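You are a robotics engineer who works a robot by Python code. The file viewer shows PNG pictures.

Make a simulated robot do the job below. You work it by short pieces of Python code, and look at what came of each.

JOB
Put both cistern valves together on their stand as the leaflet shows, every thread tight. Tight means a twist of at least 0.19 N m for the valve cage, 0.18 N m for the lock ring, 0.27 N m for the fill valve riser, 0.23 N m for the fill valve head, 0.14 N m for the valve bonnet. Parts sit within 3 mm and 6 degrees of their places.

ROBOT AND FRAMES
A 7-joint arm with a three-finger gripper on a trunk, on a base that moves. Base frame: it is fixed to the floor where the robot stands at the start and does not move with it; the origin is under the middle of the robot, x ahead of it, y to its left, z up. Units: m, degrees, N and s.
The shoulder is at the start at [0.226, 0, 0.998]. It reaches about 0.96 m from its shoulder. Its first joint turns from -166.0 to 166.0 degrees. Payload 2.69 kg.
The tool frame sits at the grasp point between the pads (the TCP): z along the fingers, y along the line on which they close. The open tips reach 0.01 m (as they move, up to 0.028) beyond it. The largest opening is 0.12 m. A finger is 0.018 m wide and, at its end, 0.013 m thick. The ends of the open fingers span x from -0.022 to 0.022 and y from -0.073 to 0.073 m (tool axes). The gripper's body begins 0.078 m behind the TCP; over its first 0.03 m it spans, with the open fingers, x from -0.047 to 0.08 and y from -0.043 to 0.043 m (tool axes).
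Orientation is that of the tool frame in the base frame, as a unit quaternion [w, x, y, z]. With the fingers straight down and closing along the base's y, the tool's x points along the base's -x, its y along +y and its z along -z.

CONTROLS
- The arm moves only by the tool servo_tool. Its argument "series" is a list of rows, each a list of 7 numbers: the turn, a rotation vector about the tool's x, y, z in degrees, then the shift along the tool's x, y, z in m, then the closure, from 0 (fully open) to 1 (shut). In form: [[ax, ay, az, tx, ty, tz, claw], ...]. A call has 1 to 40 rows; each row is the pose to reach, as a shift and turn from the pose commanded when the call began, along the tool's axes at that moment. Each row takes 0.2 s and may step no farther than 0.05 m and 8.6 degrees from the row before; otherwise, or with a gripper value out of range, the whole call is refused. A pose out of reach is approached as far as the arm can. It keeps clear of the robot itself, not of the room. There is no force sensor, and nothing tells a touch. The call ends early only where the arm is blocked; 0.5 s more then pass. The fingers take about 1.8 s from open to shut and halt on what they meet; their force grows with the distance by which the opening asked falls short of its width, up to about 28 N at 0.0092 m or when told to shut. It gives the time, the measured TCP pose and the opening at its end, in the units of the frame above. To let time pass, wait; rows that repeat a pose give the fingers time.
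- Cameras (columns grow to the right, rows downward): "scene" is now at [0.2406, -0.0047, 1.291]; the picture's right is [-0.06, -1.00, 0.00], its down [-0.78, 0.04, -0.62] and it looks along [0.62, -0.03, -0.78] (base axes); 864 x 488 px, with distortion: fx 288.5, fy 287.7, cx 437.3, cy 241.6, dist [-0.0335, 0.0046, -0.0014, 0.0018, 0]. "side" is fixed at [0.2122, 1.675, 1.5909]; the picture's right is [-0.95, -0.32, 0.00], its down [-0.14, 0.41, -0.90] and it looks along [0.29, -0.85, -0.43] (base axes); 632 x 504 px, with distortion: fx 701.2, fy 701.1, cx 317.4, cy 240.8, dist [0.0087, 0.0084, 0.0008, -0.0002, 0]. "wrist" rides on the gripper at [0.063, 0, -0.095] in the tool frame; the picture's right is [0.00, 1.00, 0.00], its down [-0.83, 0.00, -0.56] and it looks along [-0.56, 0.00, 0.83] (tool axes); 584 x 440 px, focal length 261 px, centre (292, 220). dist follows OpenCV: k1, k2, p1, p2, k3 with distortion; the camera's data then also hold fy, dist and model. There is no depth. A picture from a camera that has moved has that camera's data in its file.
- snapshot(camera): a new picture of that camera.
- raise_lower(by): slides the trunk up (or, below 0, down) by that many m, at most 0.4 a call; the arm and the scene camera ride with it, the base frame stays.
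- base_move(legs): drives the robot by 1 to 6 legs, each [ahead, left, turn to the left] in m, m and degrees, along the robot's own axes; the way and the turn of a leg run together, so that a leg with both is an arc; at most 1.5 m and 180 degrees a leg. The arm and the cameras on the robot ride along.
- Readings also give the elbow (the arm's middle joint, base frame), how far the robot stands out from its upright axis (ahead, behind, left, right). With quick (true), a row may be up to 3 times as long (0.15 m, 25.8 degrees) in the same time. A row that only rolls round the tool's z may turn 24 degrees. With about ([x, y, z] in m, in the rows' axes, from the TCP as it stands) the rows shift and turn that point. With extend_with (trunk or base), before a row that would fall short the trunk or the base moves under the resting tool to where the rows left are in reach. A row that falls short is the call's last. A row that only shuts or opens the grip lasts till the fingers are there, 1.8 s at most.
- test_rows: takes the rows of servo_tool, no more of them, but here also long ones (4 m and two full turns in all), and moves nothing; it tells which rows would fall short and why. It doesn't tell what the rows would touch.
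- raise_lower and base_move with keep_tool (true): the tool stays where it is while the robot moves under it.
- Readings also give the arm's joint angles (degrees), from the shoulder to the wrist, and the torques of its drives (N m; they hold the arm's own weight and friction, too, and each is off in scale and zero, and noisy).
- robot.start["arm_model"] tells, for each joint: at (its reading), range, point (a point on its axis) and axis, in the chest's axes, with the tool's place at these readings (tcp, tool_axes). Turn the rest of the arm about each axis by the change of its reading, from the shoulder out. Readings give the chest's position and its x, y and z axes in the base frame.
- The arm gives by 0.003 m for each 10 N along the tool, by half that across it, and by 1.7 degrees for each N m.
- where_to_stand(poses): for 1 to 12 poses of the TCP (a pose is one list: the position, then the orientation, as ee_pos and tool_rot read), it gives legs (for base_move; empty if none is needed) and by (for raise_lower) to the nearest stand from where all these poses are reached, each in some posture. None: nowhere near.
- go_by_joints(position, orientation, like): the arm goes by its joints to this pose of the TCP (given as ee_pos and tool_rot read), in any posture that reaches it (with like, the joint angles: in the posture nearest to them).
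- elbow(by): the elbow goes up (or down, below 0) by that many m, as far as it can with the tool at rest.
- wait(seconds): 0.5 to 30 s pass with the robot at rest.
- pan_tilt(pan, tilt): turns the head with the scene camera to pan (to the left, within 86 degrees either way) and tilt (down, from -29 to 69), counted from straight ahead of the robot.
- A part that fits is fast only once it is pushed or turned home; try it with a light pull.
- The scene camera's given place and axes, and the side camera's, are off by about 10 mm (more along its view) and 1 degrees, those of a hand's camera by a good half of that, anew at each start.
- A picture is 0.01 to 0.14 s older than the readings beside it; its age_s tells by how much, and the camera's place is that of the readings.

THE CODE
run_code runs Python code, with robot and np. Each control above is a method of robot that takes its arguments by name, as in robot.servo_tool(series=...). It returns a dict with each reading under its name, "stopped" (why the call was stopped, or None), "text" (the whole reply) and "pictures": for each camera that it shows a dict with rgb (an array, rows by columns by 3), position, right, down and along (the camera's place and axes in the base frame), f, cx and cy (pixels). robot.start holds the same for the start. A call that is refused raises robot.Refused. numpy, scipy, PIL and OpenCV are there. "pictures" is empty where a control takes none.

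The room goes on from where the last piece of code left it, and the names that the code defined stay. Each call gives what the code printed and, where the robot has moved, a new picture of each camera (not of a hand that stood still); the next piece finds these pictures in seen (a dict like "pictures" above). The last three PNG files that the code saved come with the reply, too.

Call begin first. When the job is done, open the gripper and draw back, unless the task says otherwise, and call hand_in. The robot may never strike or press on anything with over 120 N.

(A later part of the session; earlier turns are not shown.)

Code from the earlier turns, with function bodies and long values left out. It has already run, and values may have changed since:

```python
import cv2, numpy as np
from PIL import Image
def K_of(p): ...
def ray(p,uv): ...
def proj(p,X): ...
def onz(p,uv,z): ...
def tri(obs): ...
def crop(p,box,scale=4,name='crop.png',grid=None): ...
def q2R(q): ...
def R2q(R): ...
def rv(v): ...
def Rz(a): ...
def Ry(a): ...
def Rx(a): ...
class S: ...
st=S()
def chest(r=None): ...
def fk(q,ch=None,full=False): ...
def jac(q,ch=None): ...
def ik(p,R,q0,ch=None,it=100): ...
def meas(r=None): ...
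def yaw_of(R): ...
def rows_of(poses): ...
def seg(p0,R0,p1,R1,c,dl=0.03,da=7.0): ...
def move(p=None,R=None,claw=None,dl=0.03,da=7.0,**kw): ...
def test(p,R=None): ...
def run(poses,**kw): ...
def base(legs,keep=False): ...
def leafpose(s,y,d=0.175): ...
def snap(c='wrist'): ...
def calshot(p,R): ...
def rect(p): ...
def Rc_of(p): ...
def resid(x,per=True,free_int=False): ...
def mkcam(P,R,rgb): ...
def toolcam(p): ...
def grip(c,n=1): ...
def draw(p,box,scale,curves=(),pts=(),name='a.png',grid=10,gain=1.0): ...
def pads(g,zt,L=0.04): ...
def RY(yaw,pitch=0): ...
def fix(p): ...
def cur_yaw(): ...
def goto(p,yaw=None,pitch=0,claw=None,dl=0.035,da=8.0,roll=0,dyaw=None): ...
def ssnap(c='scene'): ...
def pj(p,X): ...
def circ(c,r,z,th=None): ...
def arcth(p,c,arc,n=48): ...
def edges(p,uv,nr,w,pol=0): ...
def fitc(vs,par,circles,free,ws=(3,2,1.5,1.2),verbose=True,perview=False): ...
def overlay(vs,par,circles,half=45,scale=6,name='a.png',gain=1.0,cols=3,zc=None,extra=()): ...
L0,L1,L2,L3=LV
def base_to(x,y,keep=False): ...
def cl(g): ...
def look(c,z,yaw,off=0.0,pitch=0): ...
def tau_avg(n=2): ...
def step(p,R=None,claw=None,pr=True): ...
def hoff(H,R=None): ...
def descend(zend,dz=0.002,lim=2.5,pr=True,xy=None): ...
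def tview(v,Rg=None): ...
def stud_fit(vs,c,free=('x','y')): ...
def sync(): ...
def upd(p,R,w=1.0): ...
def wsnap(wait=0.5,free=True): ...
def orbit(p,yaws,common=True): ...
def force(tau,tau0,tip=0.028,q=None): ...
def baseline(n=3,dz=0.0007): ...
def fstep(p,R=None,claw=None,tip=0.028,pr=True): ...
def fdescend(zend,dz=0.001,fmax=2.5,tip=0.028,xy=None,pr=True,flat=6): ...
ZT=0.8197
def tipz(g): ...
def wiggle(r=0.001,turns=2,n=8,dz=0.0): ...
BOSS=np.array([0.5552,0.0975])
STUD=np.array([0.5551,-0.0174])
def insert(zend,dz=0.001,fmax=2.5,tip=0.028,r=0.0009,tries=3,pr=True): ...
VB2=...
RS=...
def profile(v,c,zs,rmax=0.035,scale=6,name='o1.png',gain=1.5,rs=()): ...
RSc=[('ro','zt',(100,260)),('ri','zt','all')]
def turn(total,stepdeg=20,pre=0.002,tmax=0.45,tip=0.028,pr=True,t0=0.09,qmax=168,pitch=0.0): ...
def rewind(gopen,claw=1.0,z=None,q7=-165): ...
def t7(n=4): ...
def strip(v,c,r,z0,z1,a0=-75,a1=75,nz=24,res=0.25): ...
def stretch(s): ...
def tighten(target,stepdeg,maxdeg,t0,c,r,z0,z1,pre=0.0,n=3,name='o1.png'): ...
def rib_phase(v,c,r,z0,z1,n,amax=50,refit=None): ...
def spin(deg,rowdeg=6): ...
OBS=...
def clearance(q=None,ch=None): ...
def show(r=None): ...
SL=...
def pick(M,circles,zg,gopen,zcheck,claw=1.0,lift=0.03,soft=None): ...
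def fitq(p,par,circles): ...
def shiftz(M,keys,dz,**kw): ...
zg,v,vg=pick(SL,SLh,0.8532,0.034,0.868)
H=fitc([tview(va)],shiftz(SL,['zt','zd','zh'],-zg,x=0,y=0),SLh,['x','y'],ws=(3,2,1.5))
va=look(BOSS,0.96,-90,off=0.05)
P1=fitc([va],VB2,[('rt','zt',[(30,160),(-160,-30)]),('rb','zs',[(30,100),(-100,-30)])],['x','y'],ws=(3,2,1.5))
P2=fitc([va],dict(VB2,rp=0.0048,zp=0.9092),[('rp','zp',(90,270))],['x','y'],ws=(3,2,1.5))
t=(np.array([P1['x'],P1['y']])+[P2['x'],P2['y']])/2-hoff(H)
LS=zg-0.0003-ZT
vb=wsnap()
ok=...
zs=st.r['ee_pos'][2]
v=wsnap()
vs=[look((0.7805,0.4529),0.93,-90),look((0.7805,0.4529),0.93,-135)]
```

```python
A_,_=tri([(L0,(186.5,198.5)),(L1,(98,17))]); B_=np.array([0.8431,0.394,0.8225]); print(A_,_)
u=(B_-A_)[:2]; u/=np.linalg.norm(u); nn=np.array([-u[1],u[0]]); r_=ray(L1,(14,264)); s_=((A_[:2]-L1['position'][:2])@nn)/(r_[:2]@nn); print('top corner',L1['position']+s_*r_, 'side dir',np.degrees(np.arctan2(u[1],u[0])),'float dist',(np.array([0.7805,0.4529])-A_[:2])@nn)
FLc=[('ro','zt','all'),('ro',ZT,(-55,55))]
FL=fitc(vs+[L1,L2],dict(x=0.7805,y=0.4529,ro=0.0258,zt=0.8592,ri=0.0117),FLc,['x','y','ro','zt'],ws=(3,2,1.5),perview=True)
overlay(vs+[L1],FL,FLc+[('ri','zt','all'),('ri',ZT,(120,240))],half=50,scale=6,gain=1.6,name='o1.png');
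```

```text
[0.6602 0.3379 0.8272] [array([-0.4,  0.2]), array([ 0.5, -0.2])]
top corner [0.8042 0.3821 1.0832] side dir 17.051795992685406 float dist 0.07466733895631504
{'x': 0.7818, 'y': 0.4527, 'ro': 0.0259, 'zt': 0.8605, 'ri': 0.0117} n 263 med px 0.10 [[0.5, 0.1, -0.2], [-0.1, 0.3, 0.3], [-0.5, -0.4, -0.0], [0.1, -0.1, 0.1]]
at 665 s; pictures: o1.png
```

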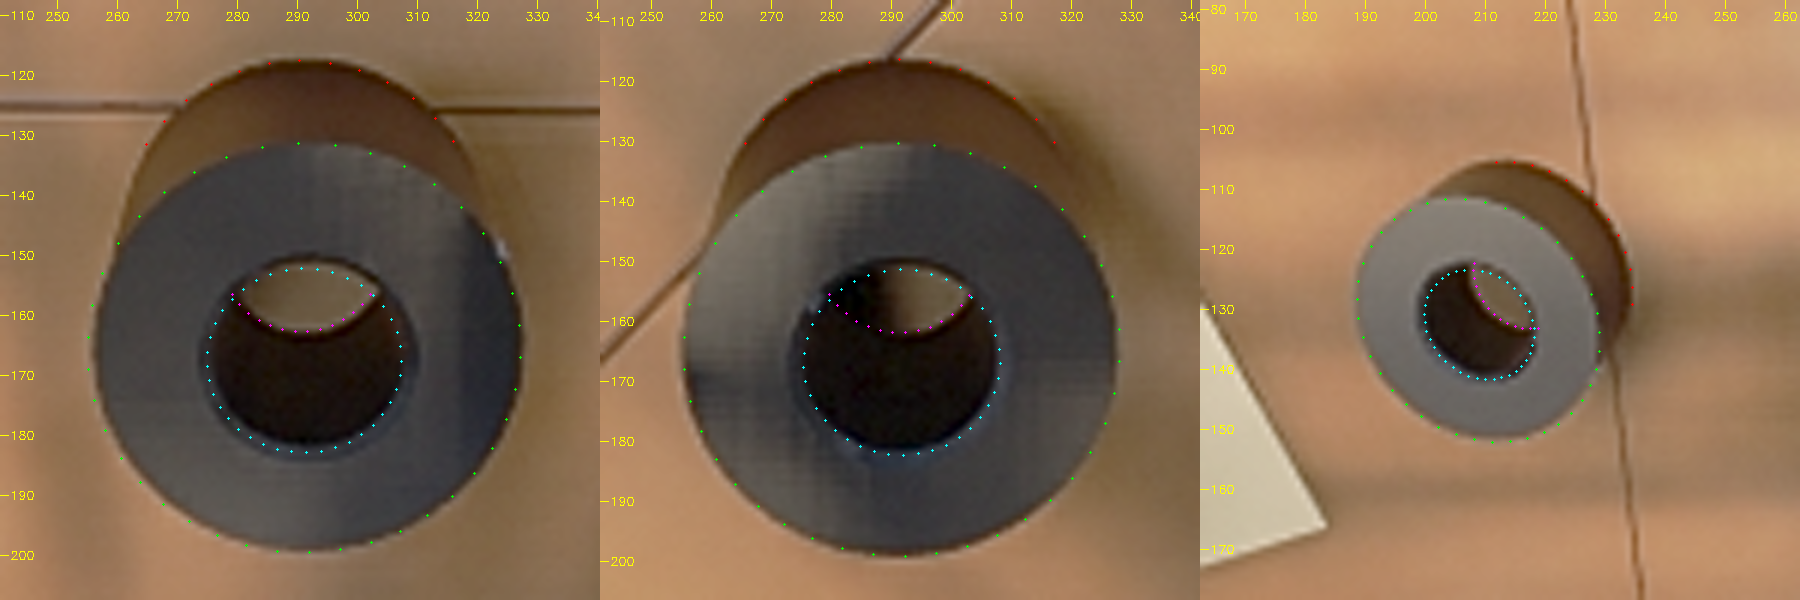

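```python
goto([FL['x'],FL['y'],0.93],-82)
FLh=[('ro','zt',[(-60,60),(130,230)]),('ro',ZT,(-50,50))]
zg,v,vg=pick(FL,FLh,0.860,0.068,0.897)
move(st.p+[0,0.005,0.06]); va=wsnap()
FH=[('ro','zt',[(-60,60),(130,230)]),('ro','zb',(-50,50))]
H=fitc([tview(va)],shiftz(FL,['zt'],-zg,x=0,y=0,zb=ZT-zg),FH,['x','y'],ws=(3,2,1.5)); LS=zg-ZT
overlay([tview(vg),tview(va)],H,FH,half=70,scale=5,gain=1.5,name='o1.png')
goto([0.72,0.47,1.08],-82); goto([0.56,0.44,1.09],-90); show()
base_to(0.0,-0.10); show()
va=look(STUD,1.06,-90,off=0.055); show()
RS2=dict(RS,x=STUD[0],y=STUD[1],zt=0.986)
P1=fitc([va],RS2,RSc,['x','y'],ws=(3,2,1.5))
overlay([va],P1,[('ro','zt','all'),('ri','zt','all')],half=40,scale=8,gain=1.3,name='o2.png');
```

```text
check offset mm [ 0.1 -0.2] edge score 1.00 gap 0.0679
at grip height: part - tcp mm [-1.   0.1] edge score 1.00
gripped at z 0.8602 gap 0.0511
{'x': 0.0, 'y': 0.0004, 'ro': 0.0259, 'zt': np.float64(0.0003), 'ri': 0.0117, 'zb': np.float64(-0.0405)} n 45 med px 0.26 
t 678.8 pos [0.5586 0.4423 1.0913] yaw -89.8 gap 0.0511 q [-75.1, 117.4, 56.2, 116.7, 49.4, 103.8, -145.6] elbow [0.3393, 0.7095, 1.2166] clear (0.225, 'rod')
base [-0.003, -0.0979, -0.3] None
t 683.3 pos [ 0.5519 -0.0693  1.0914] yaw -89.5 gap 0.0511 q [-75.0, 117.4, 56.2, 116.6, 49.4, 103.8, -145.6] elbow [0.3338, 0.1955, 1.2189] clear (0.212, 'fill')
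t 684.5 pos [ 0.5542 -0.0728  1.0598] yaw -89.9 gap 0.0511 q [-74.9, 115.7, 59.3, 120.3, 51.9, 100.4, -146.1] elbow [0.337, 0.2014, 1.2057] clear (0.209, 'fill')
{'x': 0.5556, 'y': -0.017, 'zt': 0.986, 'ro': 0.011, 'ri': 0.0073} n 63 med px 0.37
at 684 s; pictures: scene, wrist, side, o1.png, o2.png
```

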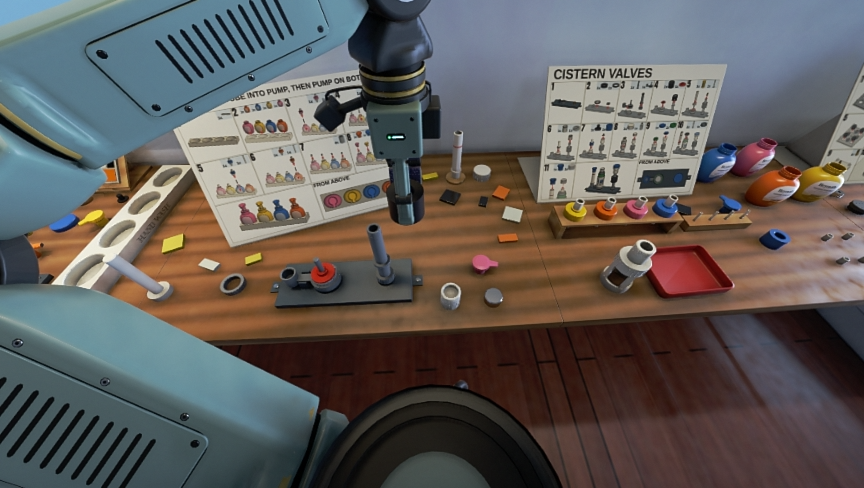

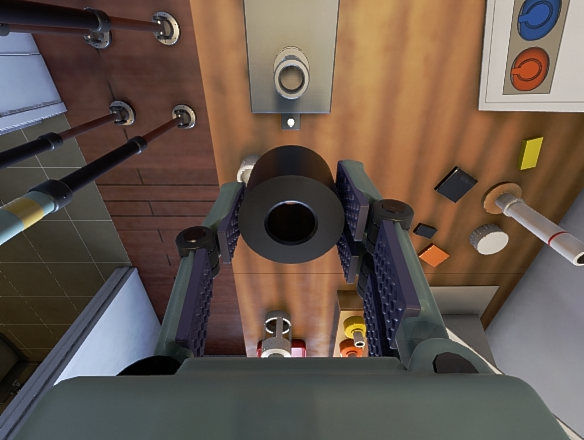

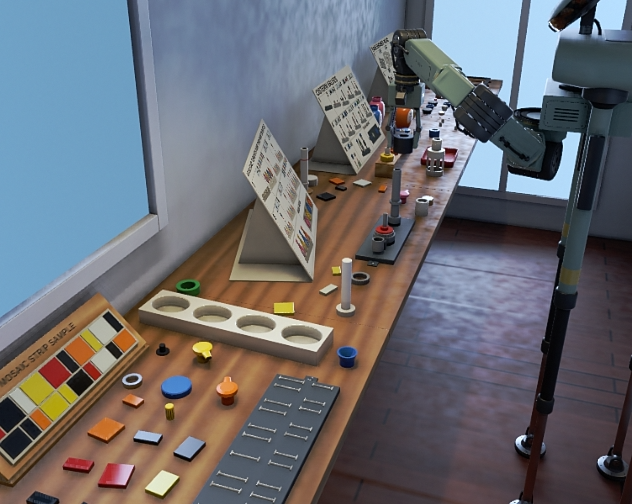

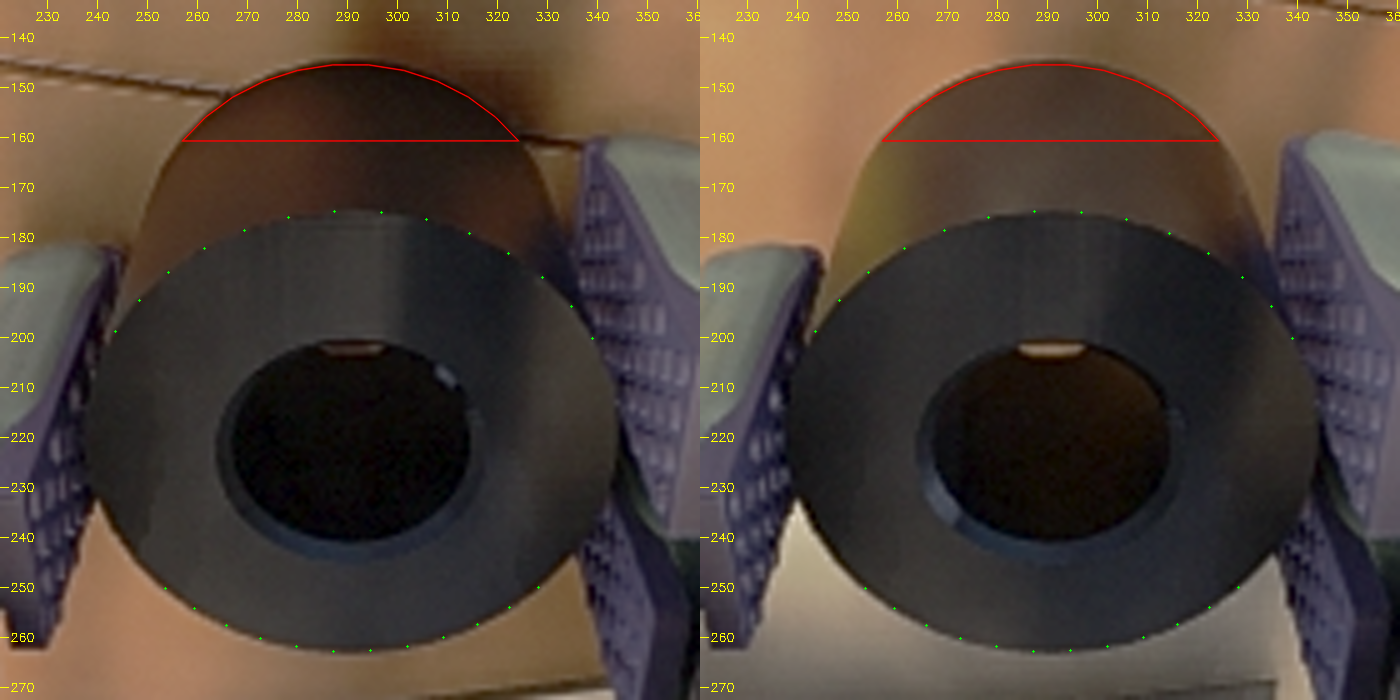

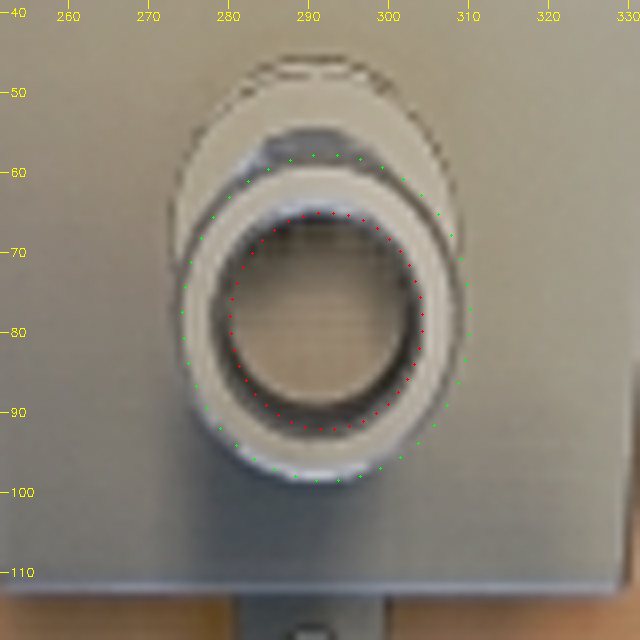

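```python
def hover(target,H,z):
    t=np.array(target)-hoff(H); move([t[0],t[1],z],dl=0.012); wsnap(); move([t[0],t[1],z]); v=wsnap()
    print('hover: held at',v['tcp'][0][:2]+hoff(H,v['tcp'][1]),'target',np.array(target)); return v
vb=hover((0.5550,-0.0172),H,0.9885+LS)
baseline(); ok=insert(0.986+LS-0.008,tip=LS); print(ok)
if ok:
    ok=fdescend(0.91+LS,dz=0.004,fmax=4,tip=LS,pr=False)
    if ok: baseline(); fdescend(0.895+LS,dz=0.002,fmax=4,tip=LS)
    print('bottom z',st.r['ee_pos'][2]-LS)
v=wsnap(free=False); draw(v,(210,120,370,330),4,name='o1.png',gain=1.3);
```

```text
hover: held at [ 0.556 -0.017] target [ 0.555  -0.0172]
cmd [ 0.5551 -0.0171  1.0282] z 1.0284 d [2.  0.5 0.2] F [-0.1  0.1 -0.3] rot [0.  0.1 0.1] gap 0.0511 t7 0.12
cmd [ 0.5551 -0.0171  1.0272] z 1.0284 d [1.9 0.5 1.2] F [ 0.1 -0.1  0.4] rot [ 0.  -0.   0.1] gap 0.0511 t7 0.1
cmd [ 0.5551 -0.0171  1.0262] z 1.0269 d [0.3 1.2 0.7] F [-0.3  0.1  0.3] rot [0.  0.1 0.1] gap 0.0511 t7 0.06
cmd [ 0.5551 -0.0171  1.0252] z 1.0261 d [0.1 1.3 0.9] F [-0.1 -0.1  0.5] rot [0.  0.1 0.1] gap 0.0511 t7 0.09
cmd [ 0.5551 -0.0171  1.0242] z 1.0260 d [-0.   1.2  1.8] F [-0.6 -0.2  3.2] rot [0.  0.1 0.1] gap 0.0511 t7 0.09
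force stop at z 1.0260 [-0.6 -0.2  3.2]
after wiggle: z 1.0235 d [-0.   0.2 -0.7] F [-0.8 -3.  -0.8]
cmd [ 0.5551 -0.0171  1.0232] z 1.0235 d [-0.   0.2  0.3] F [-0.8 -3.  -0.2] rot [-0.1  0.1 -0. ] gap 0.0511 t7 0.1
cmd [ 0.5551 -0.0171  1.0222] z 1.0225 d [0.9 1.  0.3] F [-0.8 -1.2  0.3] rot [ 0.2  0.1 -0. ] gap 0.0511 t7 0.1
cmd [ 0.5551 -0.0171  1.0212] z 1.0207 d [ 0.5  0.4 -0.5] F [-1.  -2.3  0.7] rot [ 0.   0.1 -0. ] gap 0.0511 t7 0.09
cmd [ 0.5551 -0.0171  1.0202] z 1.0209 d [-1.1  1.3  0.7] F [-1.  -3.2 -0.3] rot [-0.1 -0.   0.1] gap 0.0511 t7 0.12
cmd [ 0.5551 -0.0171  1.0192] z 1.0197 d [-0.7  0.2  0.5] F [-0.7 -3.6  1.3] rot [-0.1 -0.  -0. ] gap 0.0511 t7 0.09
cmd [ 0.5551 -0.0171  1.0185] z 1.0184 d [ 0.5  0.9 -0.1] F [-1.  -3.1 -1.2] rot [-0.1  0.   0.1] gap 0.0511 t7 0.12
True
cmd [ 0.5551 -0.0171  0.9485] z 0.9486 d [1.  0.3 0.1] F [ 0.1 -0.2  0.1] rot [-0.1 -0.  -0.2] gap 0.0511 t7 0.11
cmd [ 0.5551 -0.0171  0.9465] z 0.9460 d [ 0.4  0.7 -0.5] F [ 0.6 -0.1 -0.7] rot [-0.1 -0.  -0.2] gap 0.0511 t7 0.12
cmd [ 0.5551 -0.0171  0.9445] z 0.9447 d [-0.2  0.3  0.2] F [ 0.6 -0.4 -0.4] rot [-0.1 -0.  -0. ] gap 0.0511 t7 0.1
cmd [ 0.5551 -0.0171  0.9425] z 0.9421 d [-0.6  1.1 -0.4] F [ 0.6 -0.8 -0.1] rot [-0.1 -0.  -0. ] gap 0.0511 t7 0.09
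cmd [ 0.5551 -0.0171  0.9405] z 0.9428 d [0.6 0.5 2.3] F [0.3 1.2 2.7] rot [ 0. -0. -0.] gap 0.0511 t7 0.05
cmd [ 0.5551 -0.0171  0.9385] z 0.9428 d [0.6 0.5 4.3] F [-0.  -0.4  7.2] rot [-0.1 -0.  -0. ] gap 0.0511 t7 0.13
force stop at z 0.9428 [-0.  -0.4  7.2]
bottom z 0.902334963681173
at 715 s; pictures: scene, wrist, side, o1.png
```

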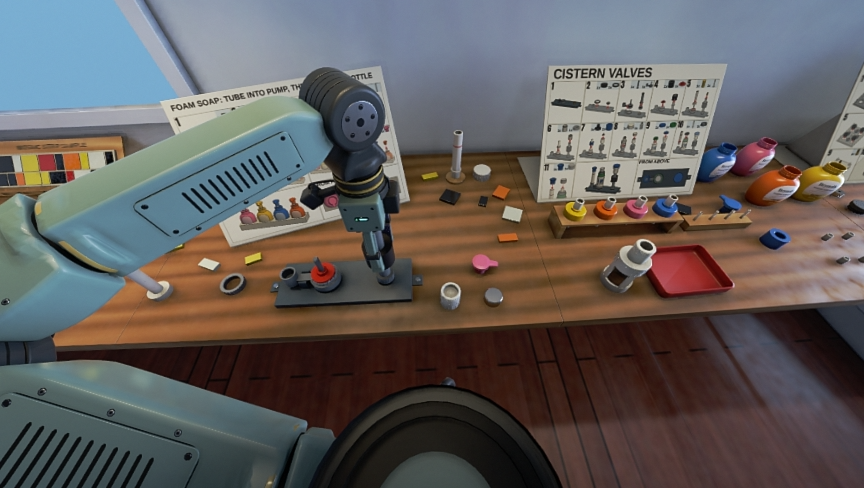

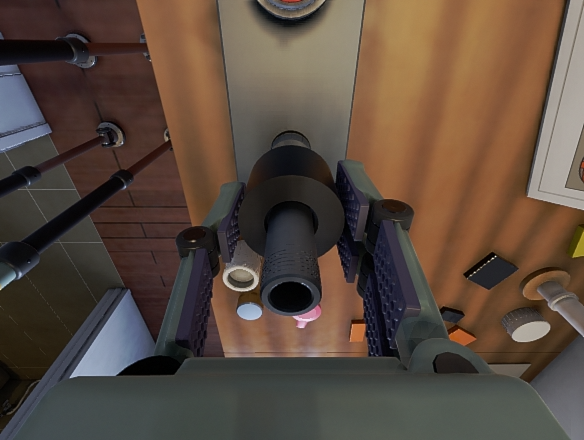

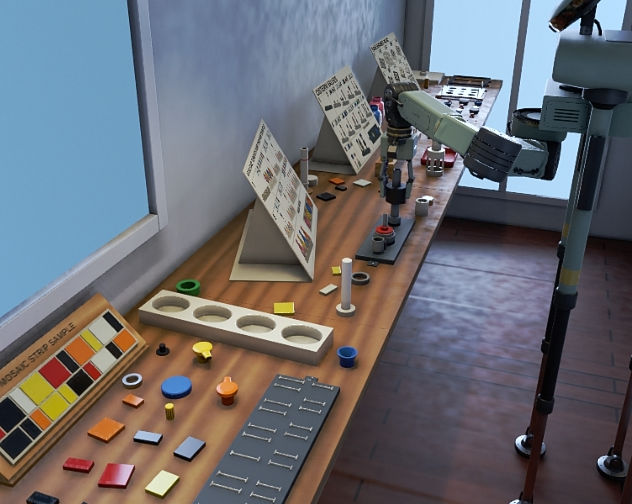

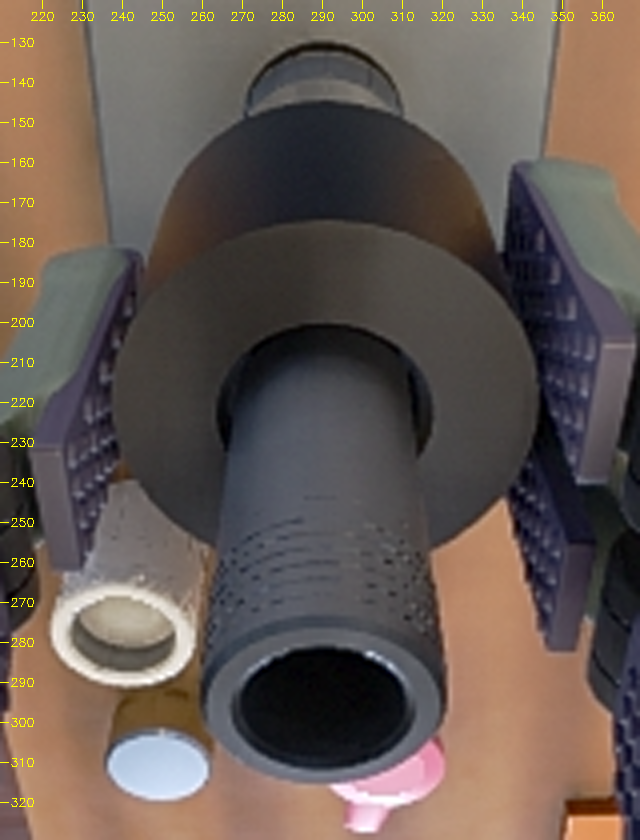

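```python
def release(gopen,zup,dl=0.015):
    zc=st.r['ee_pos'][2]; run([(np.r_[st.p[:2],zc+0.0002],st.R,st.claw)]); grip(cl(gopen)); move([st.p[0],st.p[1],zup],dl=dl)
release(0.068,1.07); v=wsnap(); draw(v,(230,90,350,210),5,[circ(STUD,0.0259,0.9023+0.0408)],name='o2.png',gain=1.3)
goto([0.555,0.06,1.07],180,claw=cl(0.045)); base_to(0.0,0.27); show()
c=np.array([0.552,0.439])
vs=orbit([c[0],c[1],1.02],[180,90,0],common=False); show()
Image.fromarray(np.hstack([crop(v,(245,85,335,205),6,None,10) for v in vs])).save('o1.png')
print(tri([(L0,(229,134)),(vs[0],(290,170))]))
```

```text
base [-0.001, 0.2706, 0.2] None
t 725.0 pos [0.5535 0.4285 1.0705] yaw -179.8 gap 0.0453 q [-88.5, 109.7, 58.7, 113.9, 58.1, 108.0, -36.3] elbow [0.2649, 0.6046, 1.1781] clear (0.243, 'rod')
t 732.8 pos [0.5527 0.4393 1.021 ] yaw 0.1 gap 0.0453 q [-90.7, 106.1, 63.4, 118.6, 62.3, 104.1, 144.9] elbow [0.2534, 0.6131, 1.1523] clear (0.214, 'rod')
(array([0.5514, 0.4396, 0.95  ]), [array([-0.9, -0.4]), array([-1.1, -0.5])])
at 733 s; pictures: scene, wrist, side, o2.png, o1.png
```

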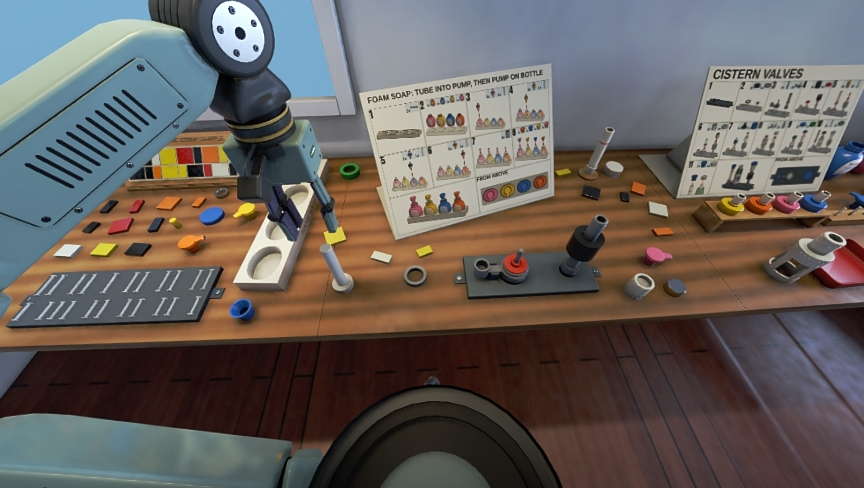

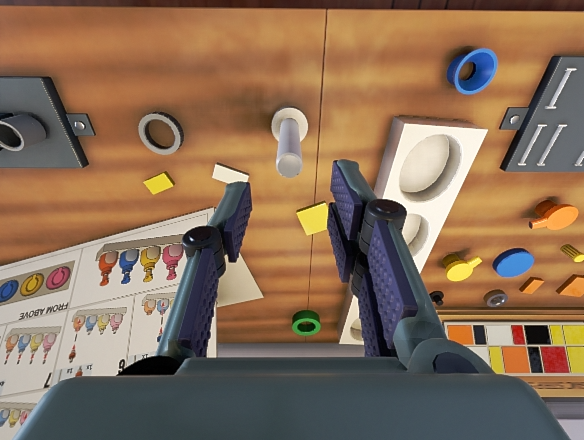

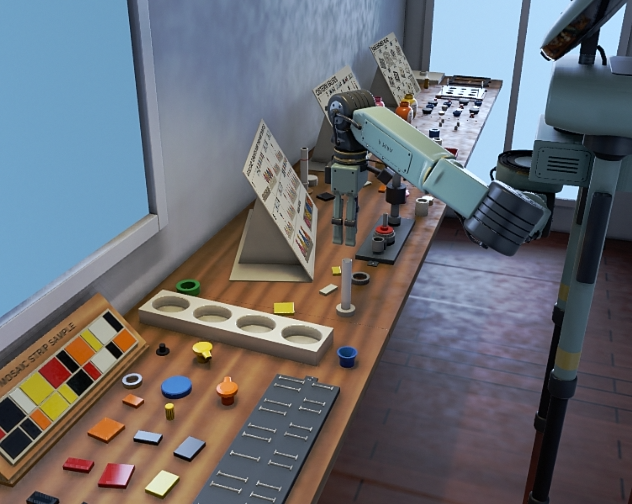

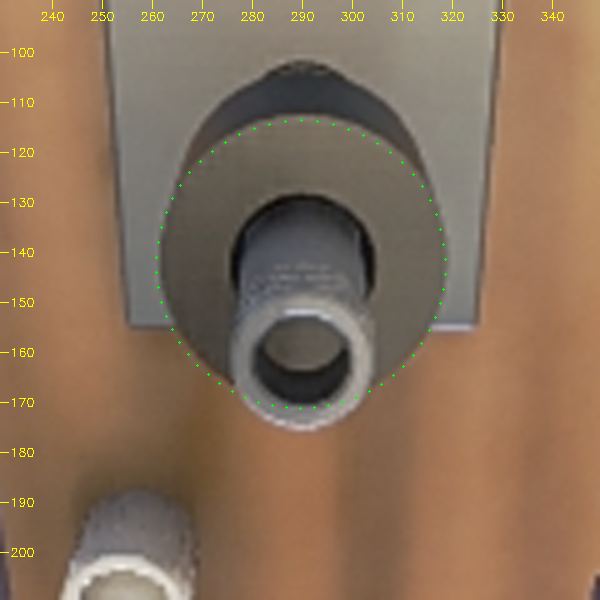

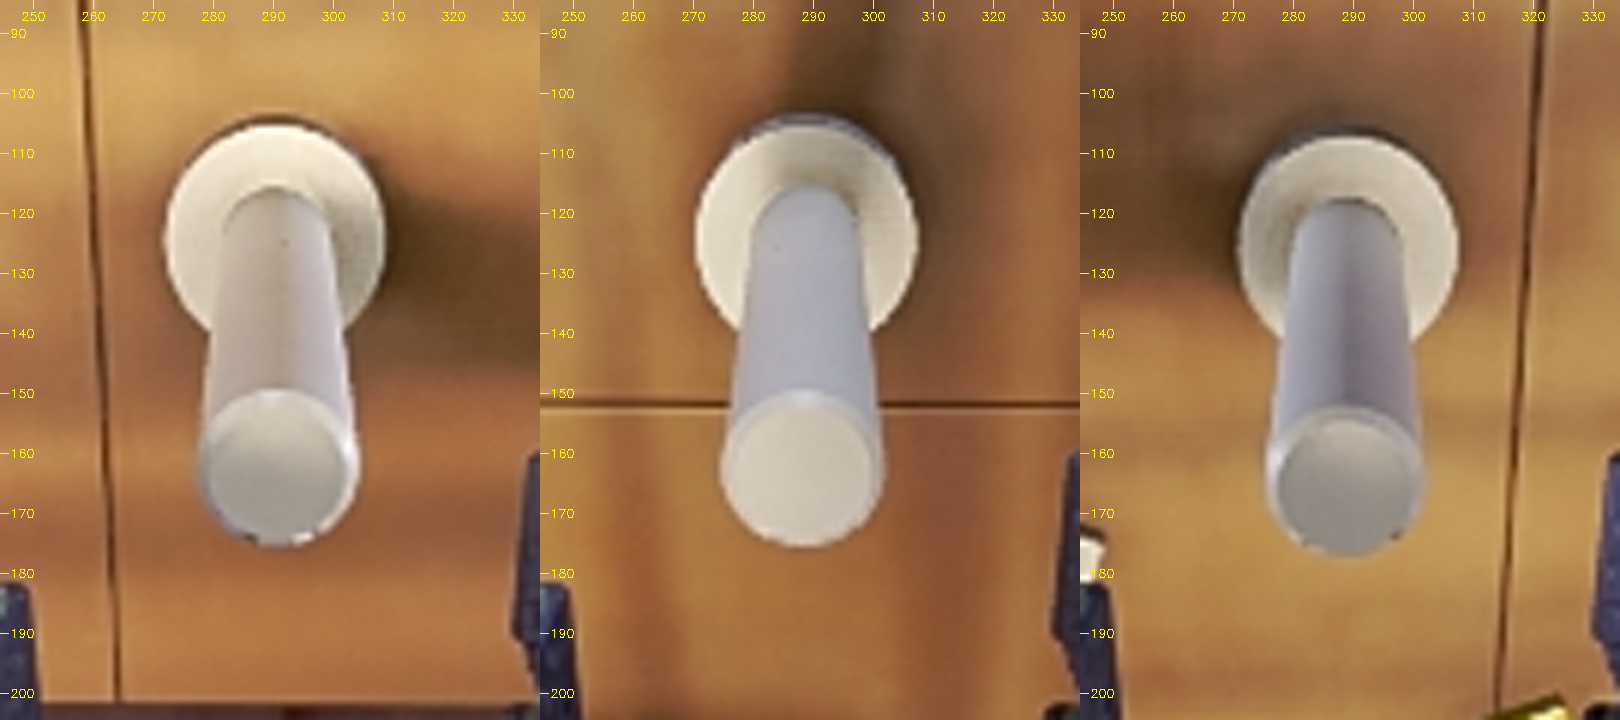

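```python
X,_=tri([(vs[0],(290.3,162.5)),(vs[1],(288.2,162.5)),(vs[2],(288.6,164.8))]); print(X,_)
RDc=[('r','zc',(85,275)),('rf','zf',(-130,130))]
RDm=fitc(vs,dict(x=X[0],y=X[1],r=0.0099,zc=X[2]-0.001,rf=0.0203,zf=0.831),RDc,['x','y','r','zc','rf','zf'],ws=(3,2,1.5),perview=True)
overlay(vs,RDm,RDc,half=55,scale=5,gain=1.0,name='o1.png')
goto([RDm['x'],RDm['y'],1.0],-0.0)
RDh=[('r','zc',(130,230)),('rf','zf',(-70,70))]
zg,v,vg=pick(RDm,RDh,RDm['zc']-0.040+0.029,0.036,0.98,soft=0.017)
move(st.p+[0,0,0.04]); va=wsnap(); LS=zg-ZT
Hm=shiftz(RDm,['zc','zf'],-zg,x=0,y=0)
HT=fitc([tview(va)],Hm,RDh[:1],['x','y'],ws=(3,2,1.5)); H=fitc([tview(va)],Hm,[('rf','zf',(-90,90))],['x','y'],ws=(3,2,1.5))
Image.fromarray(np.hstack([draw(tview(x),(240,100,340,270),5,[circ((H['x'],H['y']),H['rf'],H['zf']),circ((HT['x'],HT['y']),HT['r'],HT['zc'])],name=None) for x in (v,vg,va)])).save('o2.png')
```

```text
[0.5535 0.4383 0.9419] [array([ 0.4, -0. ]), array([ 0.2, -0.2]), array([0.6, 0.2])]
{'x': 0.5535, 'y': 0.4382, 'r': 0.0101, 'zc': 0.9426, 'rf': 0.0202, 'zf': 0.831} n 192 med px 0.10 [[0.1, -0.0, -0.1], [0.0, 0.2, 0.2], [-0.1, -0.2, -0.1]]
check offset mm [0.  0.1] edge score 1.00 gap 0.0359
at grip height: part - tcp mm [-0.8  1.2] edge score 1.00
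gripped at z 0.9317 gap 0.0188
{'x': -0.0006, 'y': 0.0005, 'r': 0.0101, 'zc': np.float64(0.0109), 'rf': 0.0202, 'zf': np.float64(-0.1007)} n 14 med px 0.12 
{'x': 0.0001, 'y': 0.0002, 'r': 0.0101, 'zc': np.float64(0.0109), 'rf': 0.0202, 'zf': np.float64(-0.1007)} n 25 med px 0.09
at 743 s; pictures: scene, wrist, side, o1.png, o2.png
```

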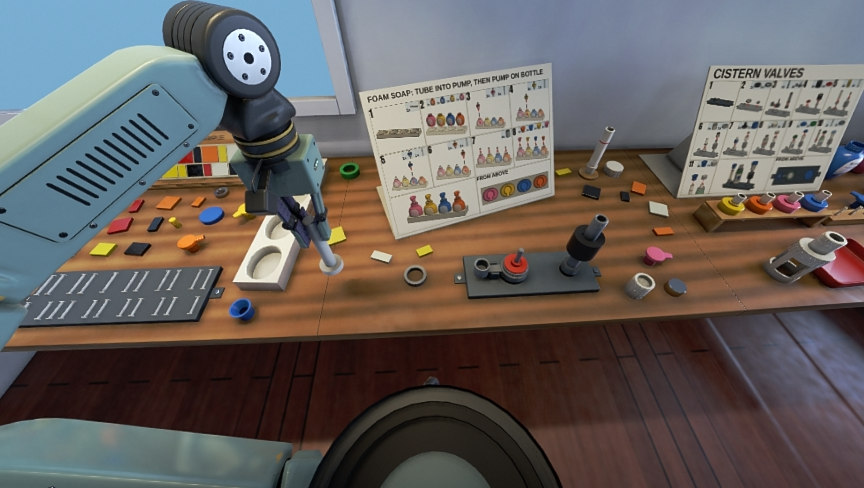

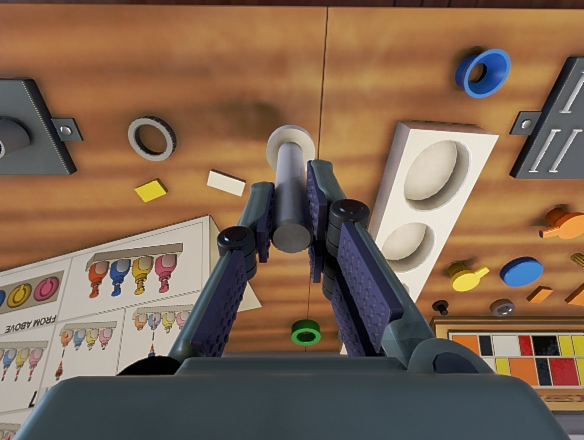

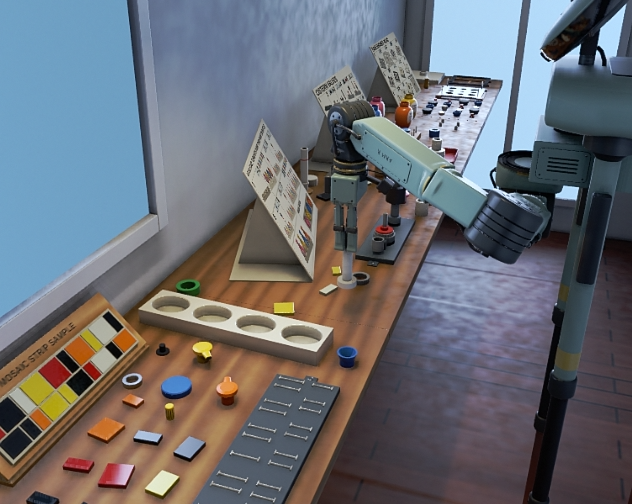

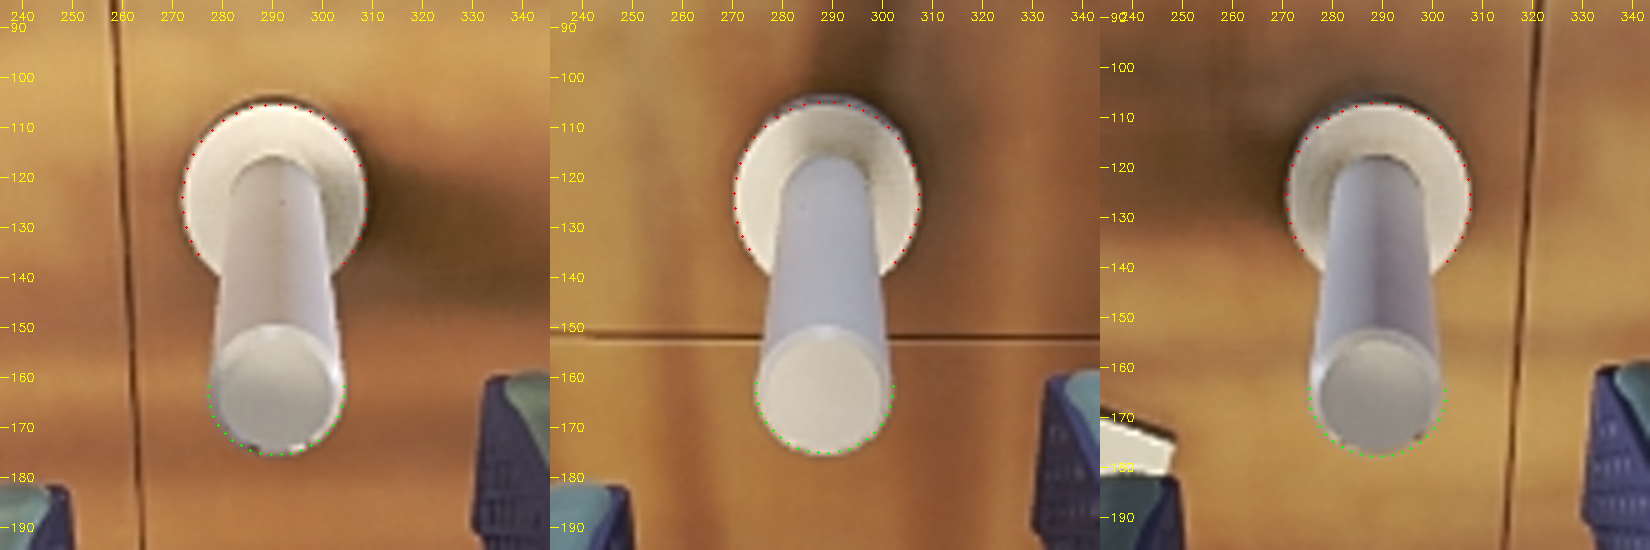

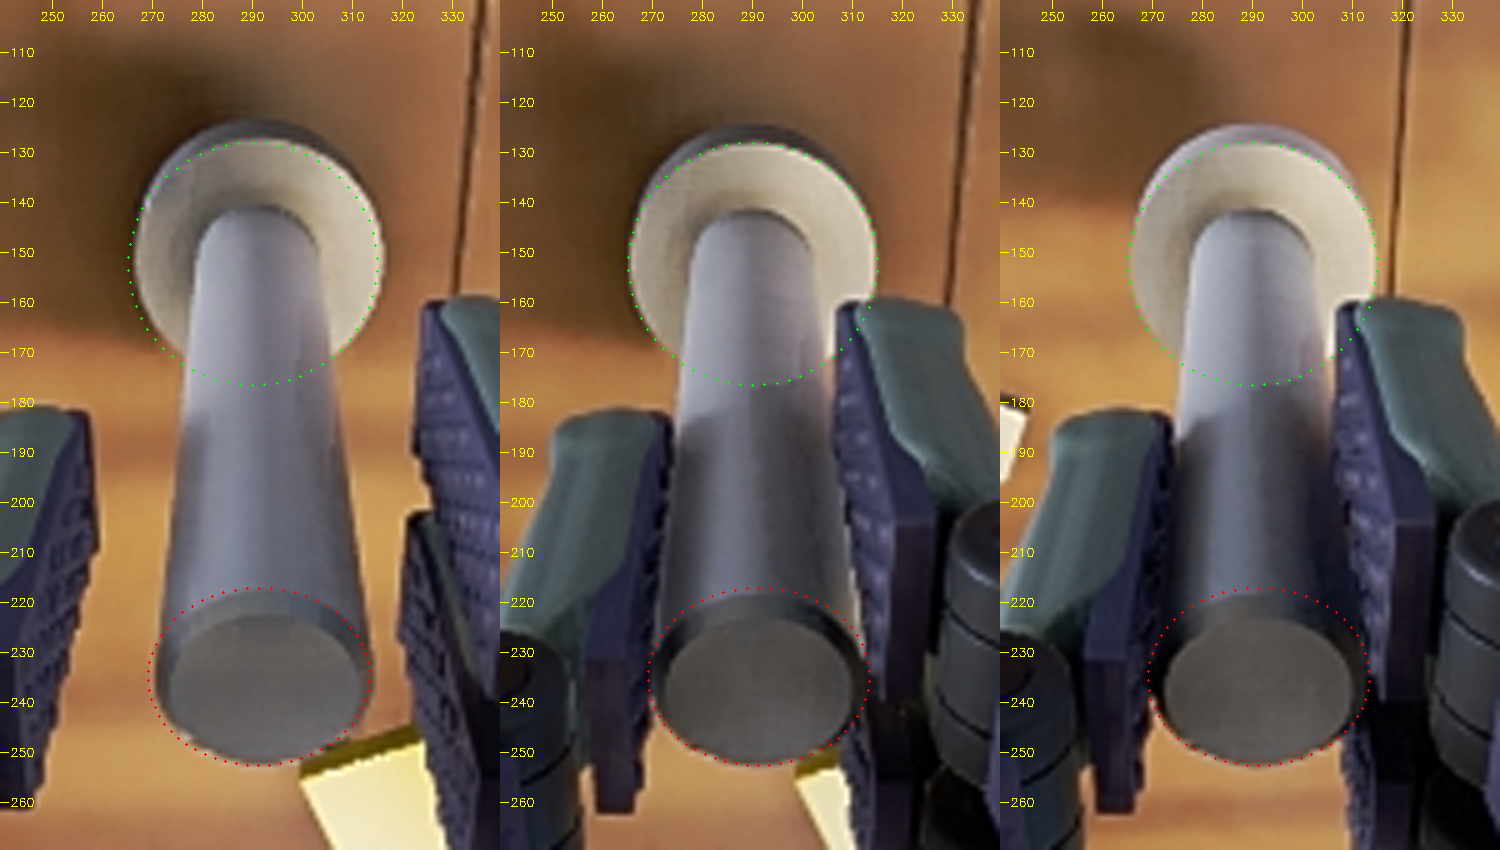

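```python
move(st.p+[0,0,0.06]); goto([0.56,0.20,1.06],-10); 
va=look(BOSS,1.04,-45,off=0.04); show()
SLp=dict(SL,x=BOSS[0],y=BOSS[1],zd=0.8633+0.0033,zt=0.8633+0.0117,rp=0.0048,zp=0.9092)
P1=fitc([va],SLp,[('ro','zd','all')],['x','y'],ws=(3,2,1.5))
overlay([va],P1,[('ro','zd','all'),('rp','zp','all')],half=40,scale=8,gain=1.0,name='o1.png');
```

```text
t 748.0 pos [0.5824 0.0699 1.0386] yaw -45.1 gap 0.0188 q [-31.4, 111.8, 67.9, 109.4, 61.6, 101.8, 139.9] elbow [0.5241, 0.4163, 1.1855] clear (0.127, 'rod')
{'x': 0.5548, 'y': 0.0988, 'zt': 0.875, 'ri': 0.0053, 'ro': 0.0219, 'zd': 0.8666, 'rh': 0.0095, 'zh': np.float64(0.8304), 'rp': 0.0048, 'zp': 0.9092} n 48 med px 0.33
at 748 s; pictures: scene, wrist, side, o1.png
```

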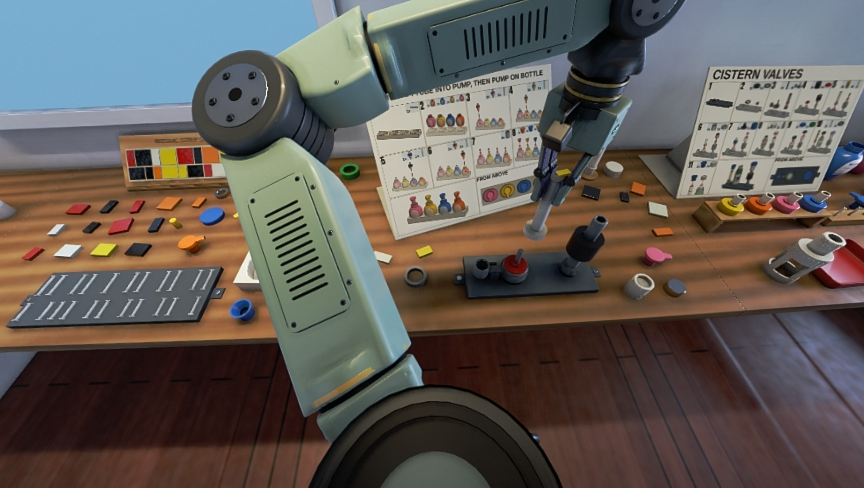

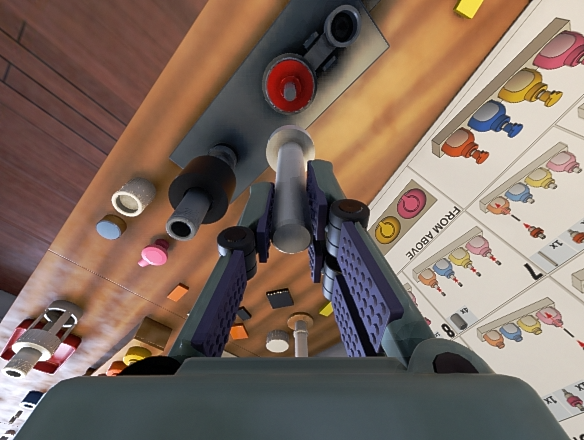

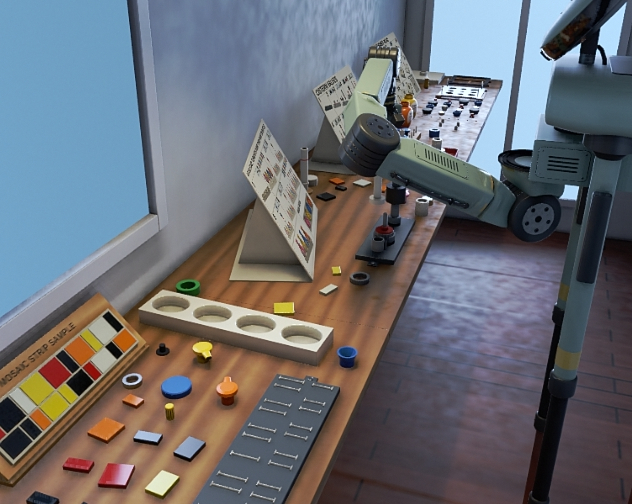

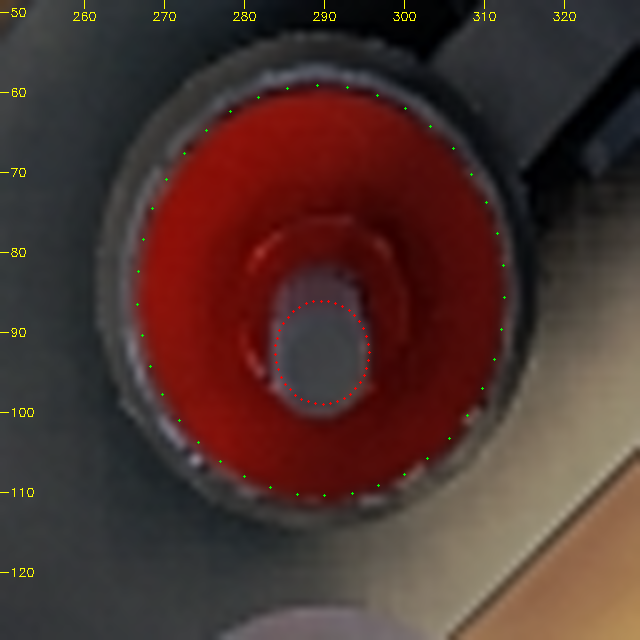

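```python
del OBS['rod']
vb=hover((0.5552,0.0979),H,0.913+LS)
baseline(); ok=insert(0.9106+LS-0.012,tip=LS,dz=0.0012); print(ok)
if ok:
    ok=fdescend(0.880+LS,dz=0.003,fmax=3,tip=LS,pr=True)
    if ok: baseline(); fdescend(0.860+LS,dz=0.0015,fmax=4,tip=LS)
    print('bottom z',st.r['ee_pos'][2]-LS)
v=wsnap(free=False); draw(v,(230,90,350,270),5,name='o1.png',gain=1.0);
```

```text
hover: held at [0.5546 0.0975] target [0.5552 0.0979]
cmd [0.5547 0.0976 1.0235] z 1.0237 d [0.5 0.4 0.2] F [ 0.   0.2 -0. ] rot [-0.   0.2 -0.1] gap 0.0188 t7 0.06
cmd [0.5547 0.0976 1.0223] z 1.0225 d [0.6 0.1 0.2] F [-0.   0.3  0.5] rot [-0.   0.2 -0.1] gap 0.0188 t7 0.09
cmd [0.5547 0.0976 1.0211] z 1.0201 d [ 0.5  1.  -1. ] F [-0.   0.1  0.8] rot [-0.   0.2 -0.1] gap 0.0188 t7 0.08
cmd [0.5547 0.0976 1.0199] z 1.0183 d [-0.7  0.2 -1.6] F [0.  0.1 0.7] rot [-0.   0.2 -0.1] gap 0.0188 t7 0.06
cmd [0.5547 0.0976 1.0187] z 1.0179 d [ 1.1  0.9 -0.8] F [-0.   0.  -0.2] rot [-0.   0.2 -0.1] gap 0.0188 t7 0.08
cmd [0.5547 0.0976 1.0175] z 1.0166 d [-1.5 -0.4 -0.9] F [ 0.1  0.3 -0.3] rot [-0.   0.2 -0.1] gap 0.0188 t7 0.06
cmd [0.5547 0.0976 1.0163] z 1.0155 d [-2.1 -0.2 -0.8] F [-0.1  0.1  0.1] rot [-0.   0.2 -0.1] gap 0.0188 t7 0.06
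cmd [0.5547 0.0976 1.0151] z 1.0142 d [-1.1  1.  -0.9] F [-0.1  0.2 -0. ] rot [-0.   0.2 -0.1] gap 0.0188 t7 0.04
cmd [0.5547 0.0976 1.0139] z 1.0141 d [-0.9  0.7  0.2] F [ 0.3  0.1 -0.1] rot [-0.   0.2 -0.1] gap 0.0188 t7 0.09
cmd [0.5547 0.0976 1.0127] z 1.0141 d [-0.4  0.7  1.4] F [ 0.7 -0.   1.8] rot [-0.1  0.1 -0.1] gap 0.0188 t7 0.1
cmd [0.5547 0.0976 1.0115] z 1.0112 d [ 0.2  0.1 -0.3] F [ 1.1 -0.2 -0.4] rot [-0.1  0.1 -0.1] gap 0.0188 t7 0.13
cmd [0.5547 0.0976 1.0106] z 1.0112 d [0.2 0.1 0.6] F [ 0.3 -0.2  0.4] rot [-0.1  0.1 -0.1] gap 0.0188 t7 0.11
True
cmd [0.5547 0.0976 1.0076] z 1.0071 d [ 0.1  1.5 -0.5] F [ 1.1 -0.1 -0.9] rot [ 0.1 -0.1  0. ] gap 0.0188 t7 0.11
cmd [0.5547 0.0976 1.0046] z 1.0045 d [-1.4  0.5 -0.1] F [0.8 0.1 0.5] rot [0. 0. 0.] gap 0.0188 t7 0.12
cmd [0.5547 0.0976 1.0016] z 1.0016 d [-0.2  1.6  0. ] F [ 0.8 -0.7 -0.7] rot [-0.2  0.1 -0.2] gap 0.0188 t7 0.13
cmd [0.5547 0.0976 0.9986] z 0.9969 d [-0.2 -0.2 -1.7] F [ 1.2 -0.7 -0.3] rot [-0.2  0.1 -0.1] gap 0.0188 t7 0.12
cmd [0.5547 0.0976 0.9956] z 0.9958 d [-0.3  1.8  0.2] F [ 0.4 -0.1  0.3] rot [-0.   0.2  0. ] gap 0.0188 t7 0.1
cmd [0.5547 0.0976 0.9926] z 0.9924 d [ 0.5  1.1 -0.2] F [-0.   0.1 -0.2] rot [-0.   0.2  0. ] gap 0.0188 t7 0.09
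cmd [0.5547 0.0976 0.992 ] z 0.9924 d [0.4 1.1 0.4] F [ 0.3 -0.2 -0.8] rot [-0.   0.2  0. ] gap 0.0188 t7 0.14
cmd [0.5547 0.0976 0.9905] z 0.9906 d [-2.   0.2  0.1] F [-0.1  0.  -0.1] rot [-0.   0.2  0. ] gap 0.0188 t7 0.06
cmd [0.5547 0.0976 0.989 ] z 0.9892 d [-0.3  0.5  0.2] F [-0.1 -0.   0.6] rot [-0.   0.2  0. ] gap 0.0188 t7 0.1
cmd [0.5547 0.0976 0.9875] z 0.9887 d [0.1 1.1 1.2] F [ 0.  -0.2 -1.1] rot [-0.   0.2  0. ] gap 0.0188 t7 0.15
cmd [0.5547 0.0976 0.986 ] z 0.9872 d [-1.1  0.2  1.2] F [-0.  -0.3  0.1] rot [-0.   0.2  0. ] gap 0.0188 t7 0.09
cmd [0.5547 0.0976 0.9845] z 0.9855 d [-0.3  0.7  1. ] F [-0.1 -0.1  0.6] rot [-0.   0.2  0. ] gap 0.0188 t7 0.08
cmd [0.5547 0.0976 0.983 ] z 0.9835 d [-0.7  0.9  0.5] F [-0.  -0.2  0. ] rot [ 0.   0.3 -0.1] gap 0.0188 t7 0.07
cmd [0.5547 0.0976 0.9815] z 0.9821 d [ 0.8 -0.1  0.6] F [-0.1 -0.1  0. ] rot [ 0.   0.3 -0.1] gap 0.0188 t7 0.08
cmd [0.5547 0.0976 0.98  ] z 0.9803 d [0.  0.1 0.3] F [-0.1  0.2  1.2] rot [ 0.   0.3 -0.1] gap 0.0188 t7 0.07
cmd [0.5547 0.0976 0.9785] z 0.9798 d [-0.1  0.1  1.3] F [0.  0.3 4.8] rot [-0.1  0.3 -0.1] gap 0.0188 t7 0.08
force stop at z 0.9798 [0.  0.3 4.8]
bottom z 0.8678123737095104
at 770 s; pictures: scene, wrist, side, o1.png
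```

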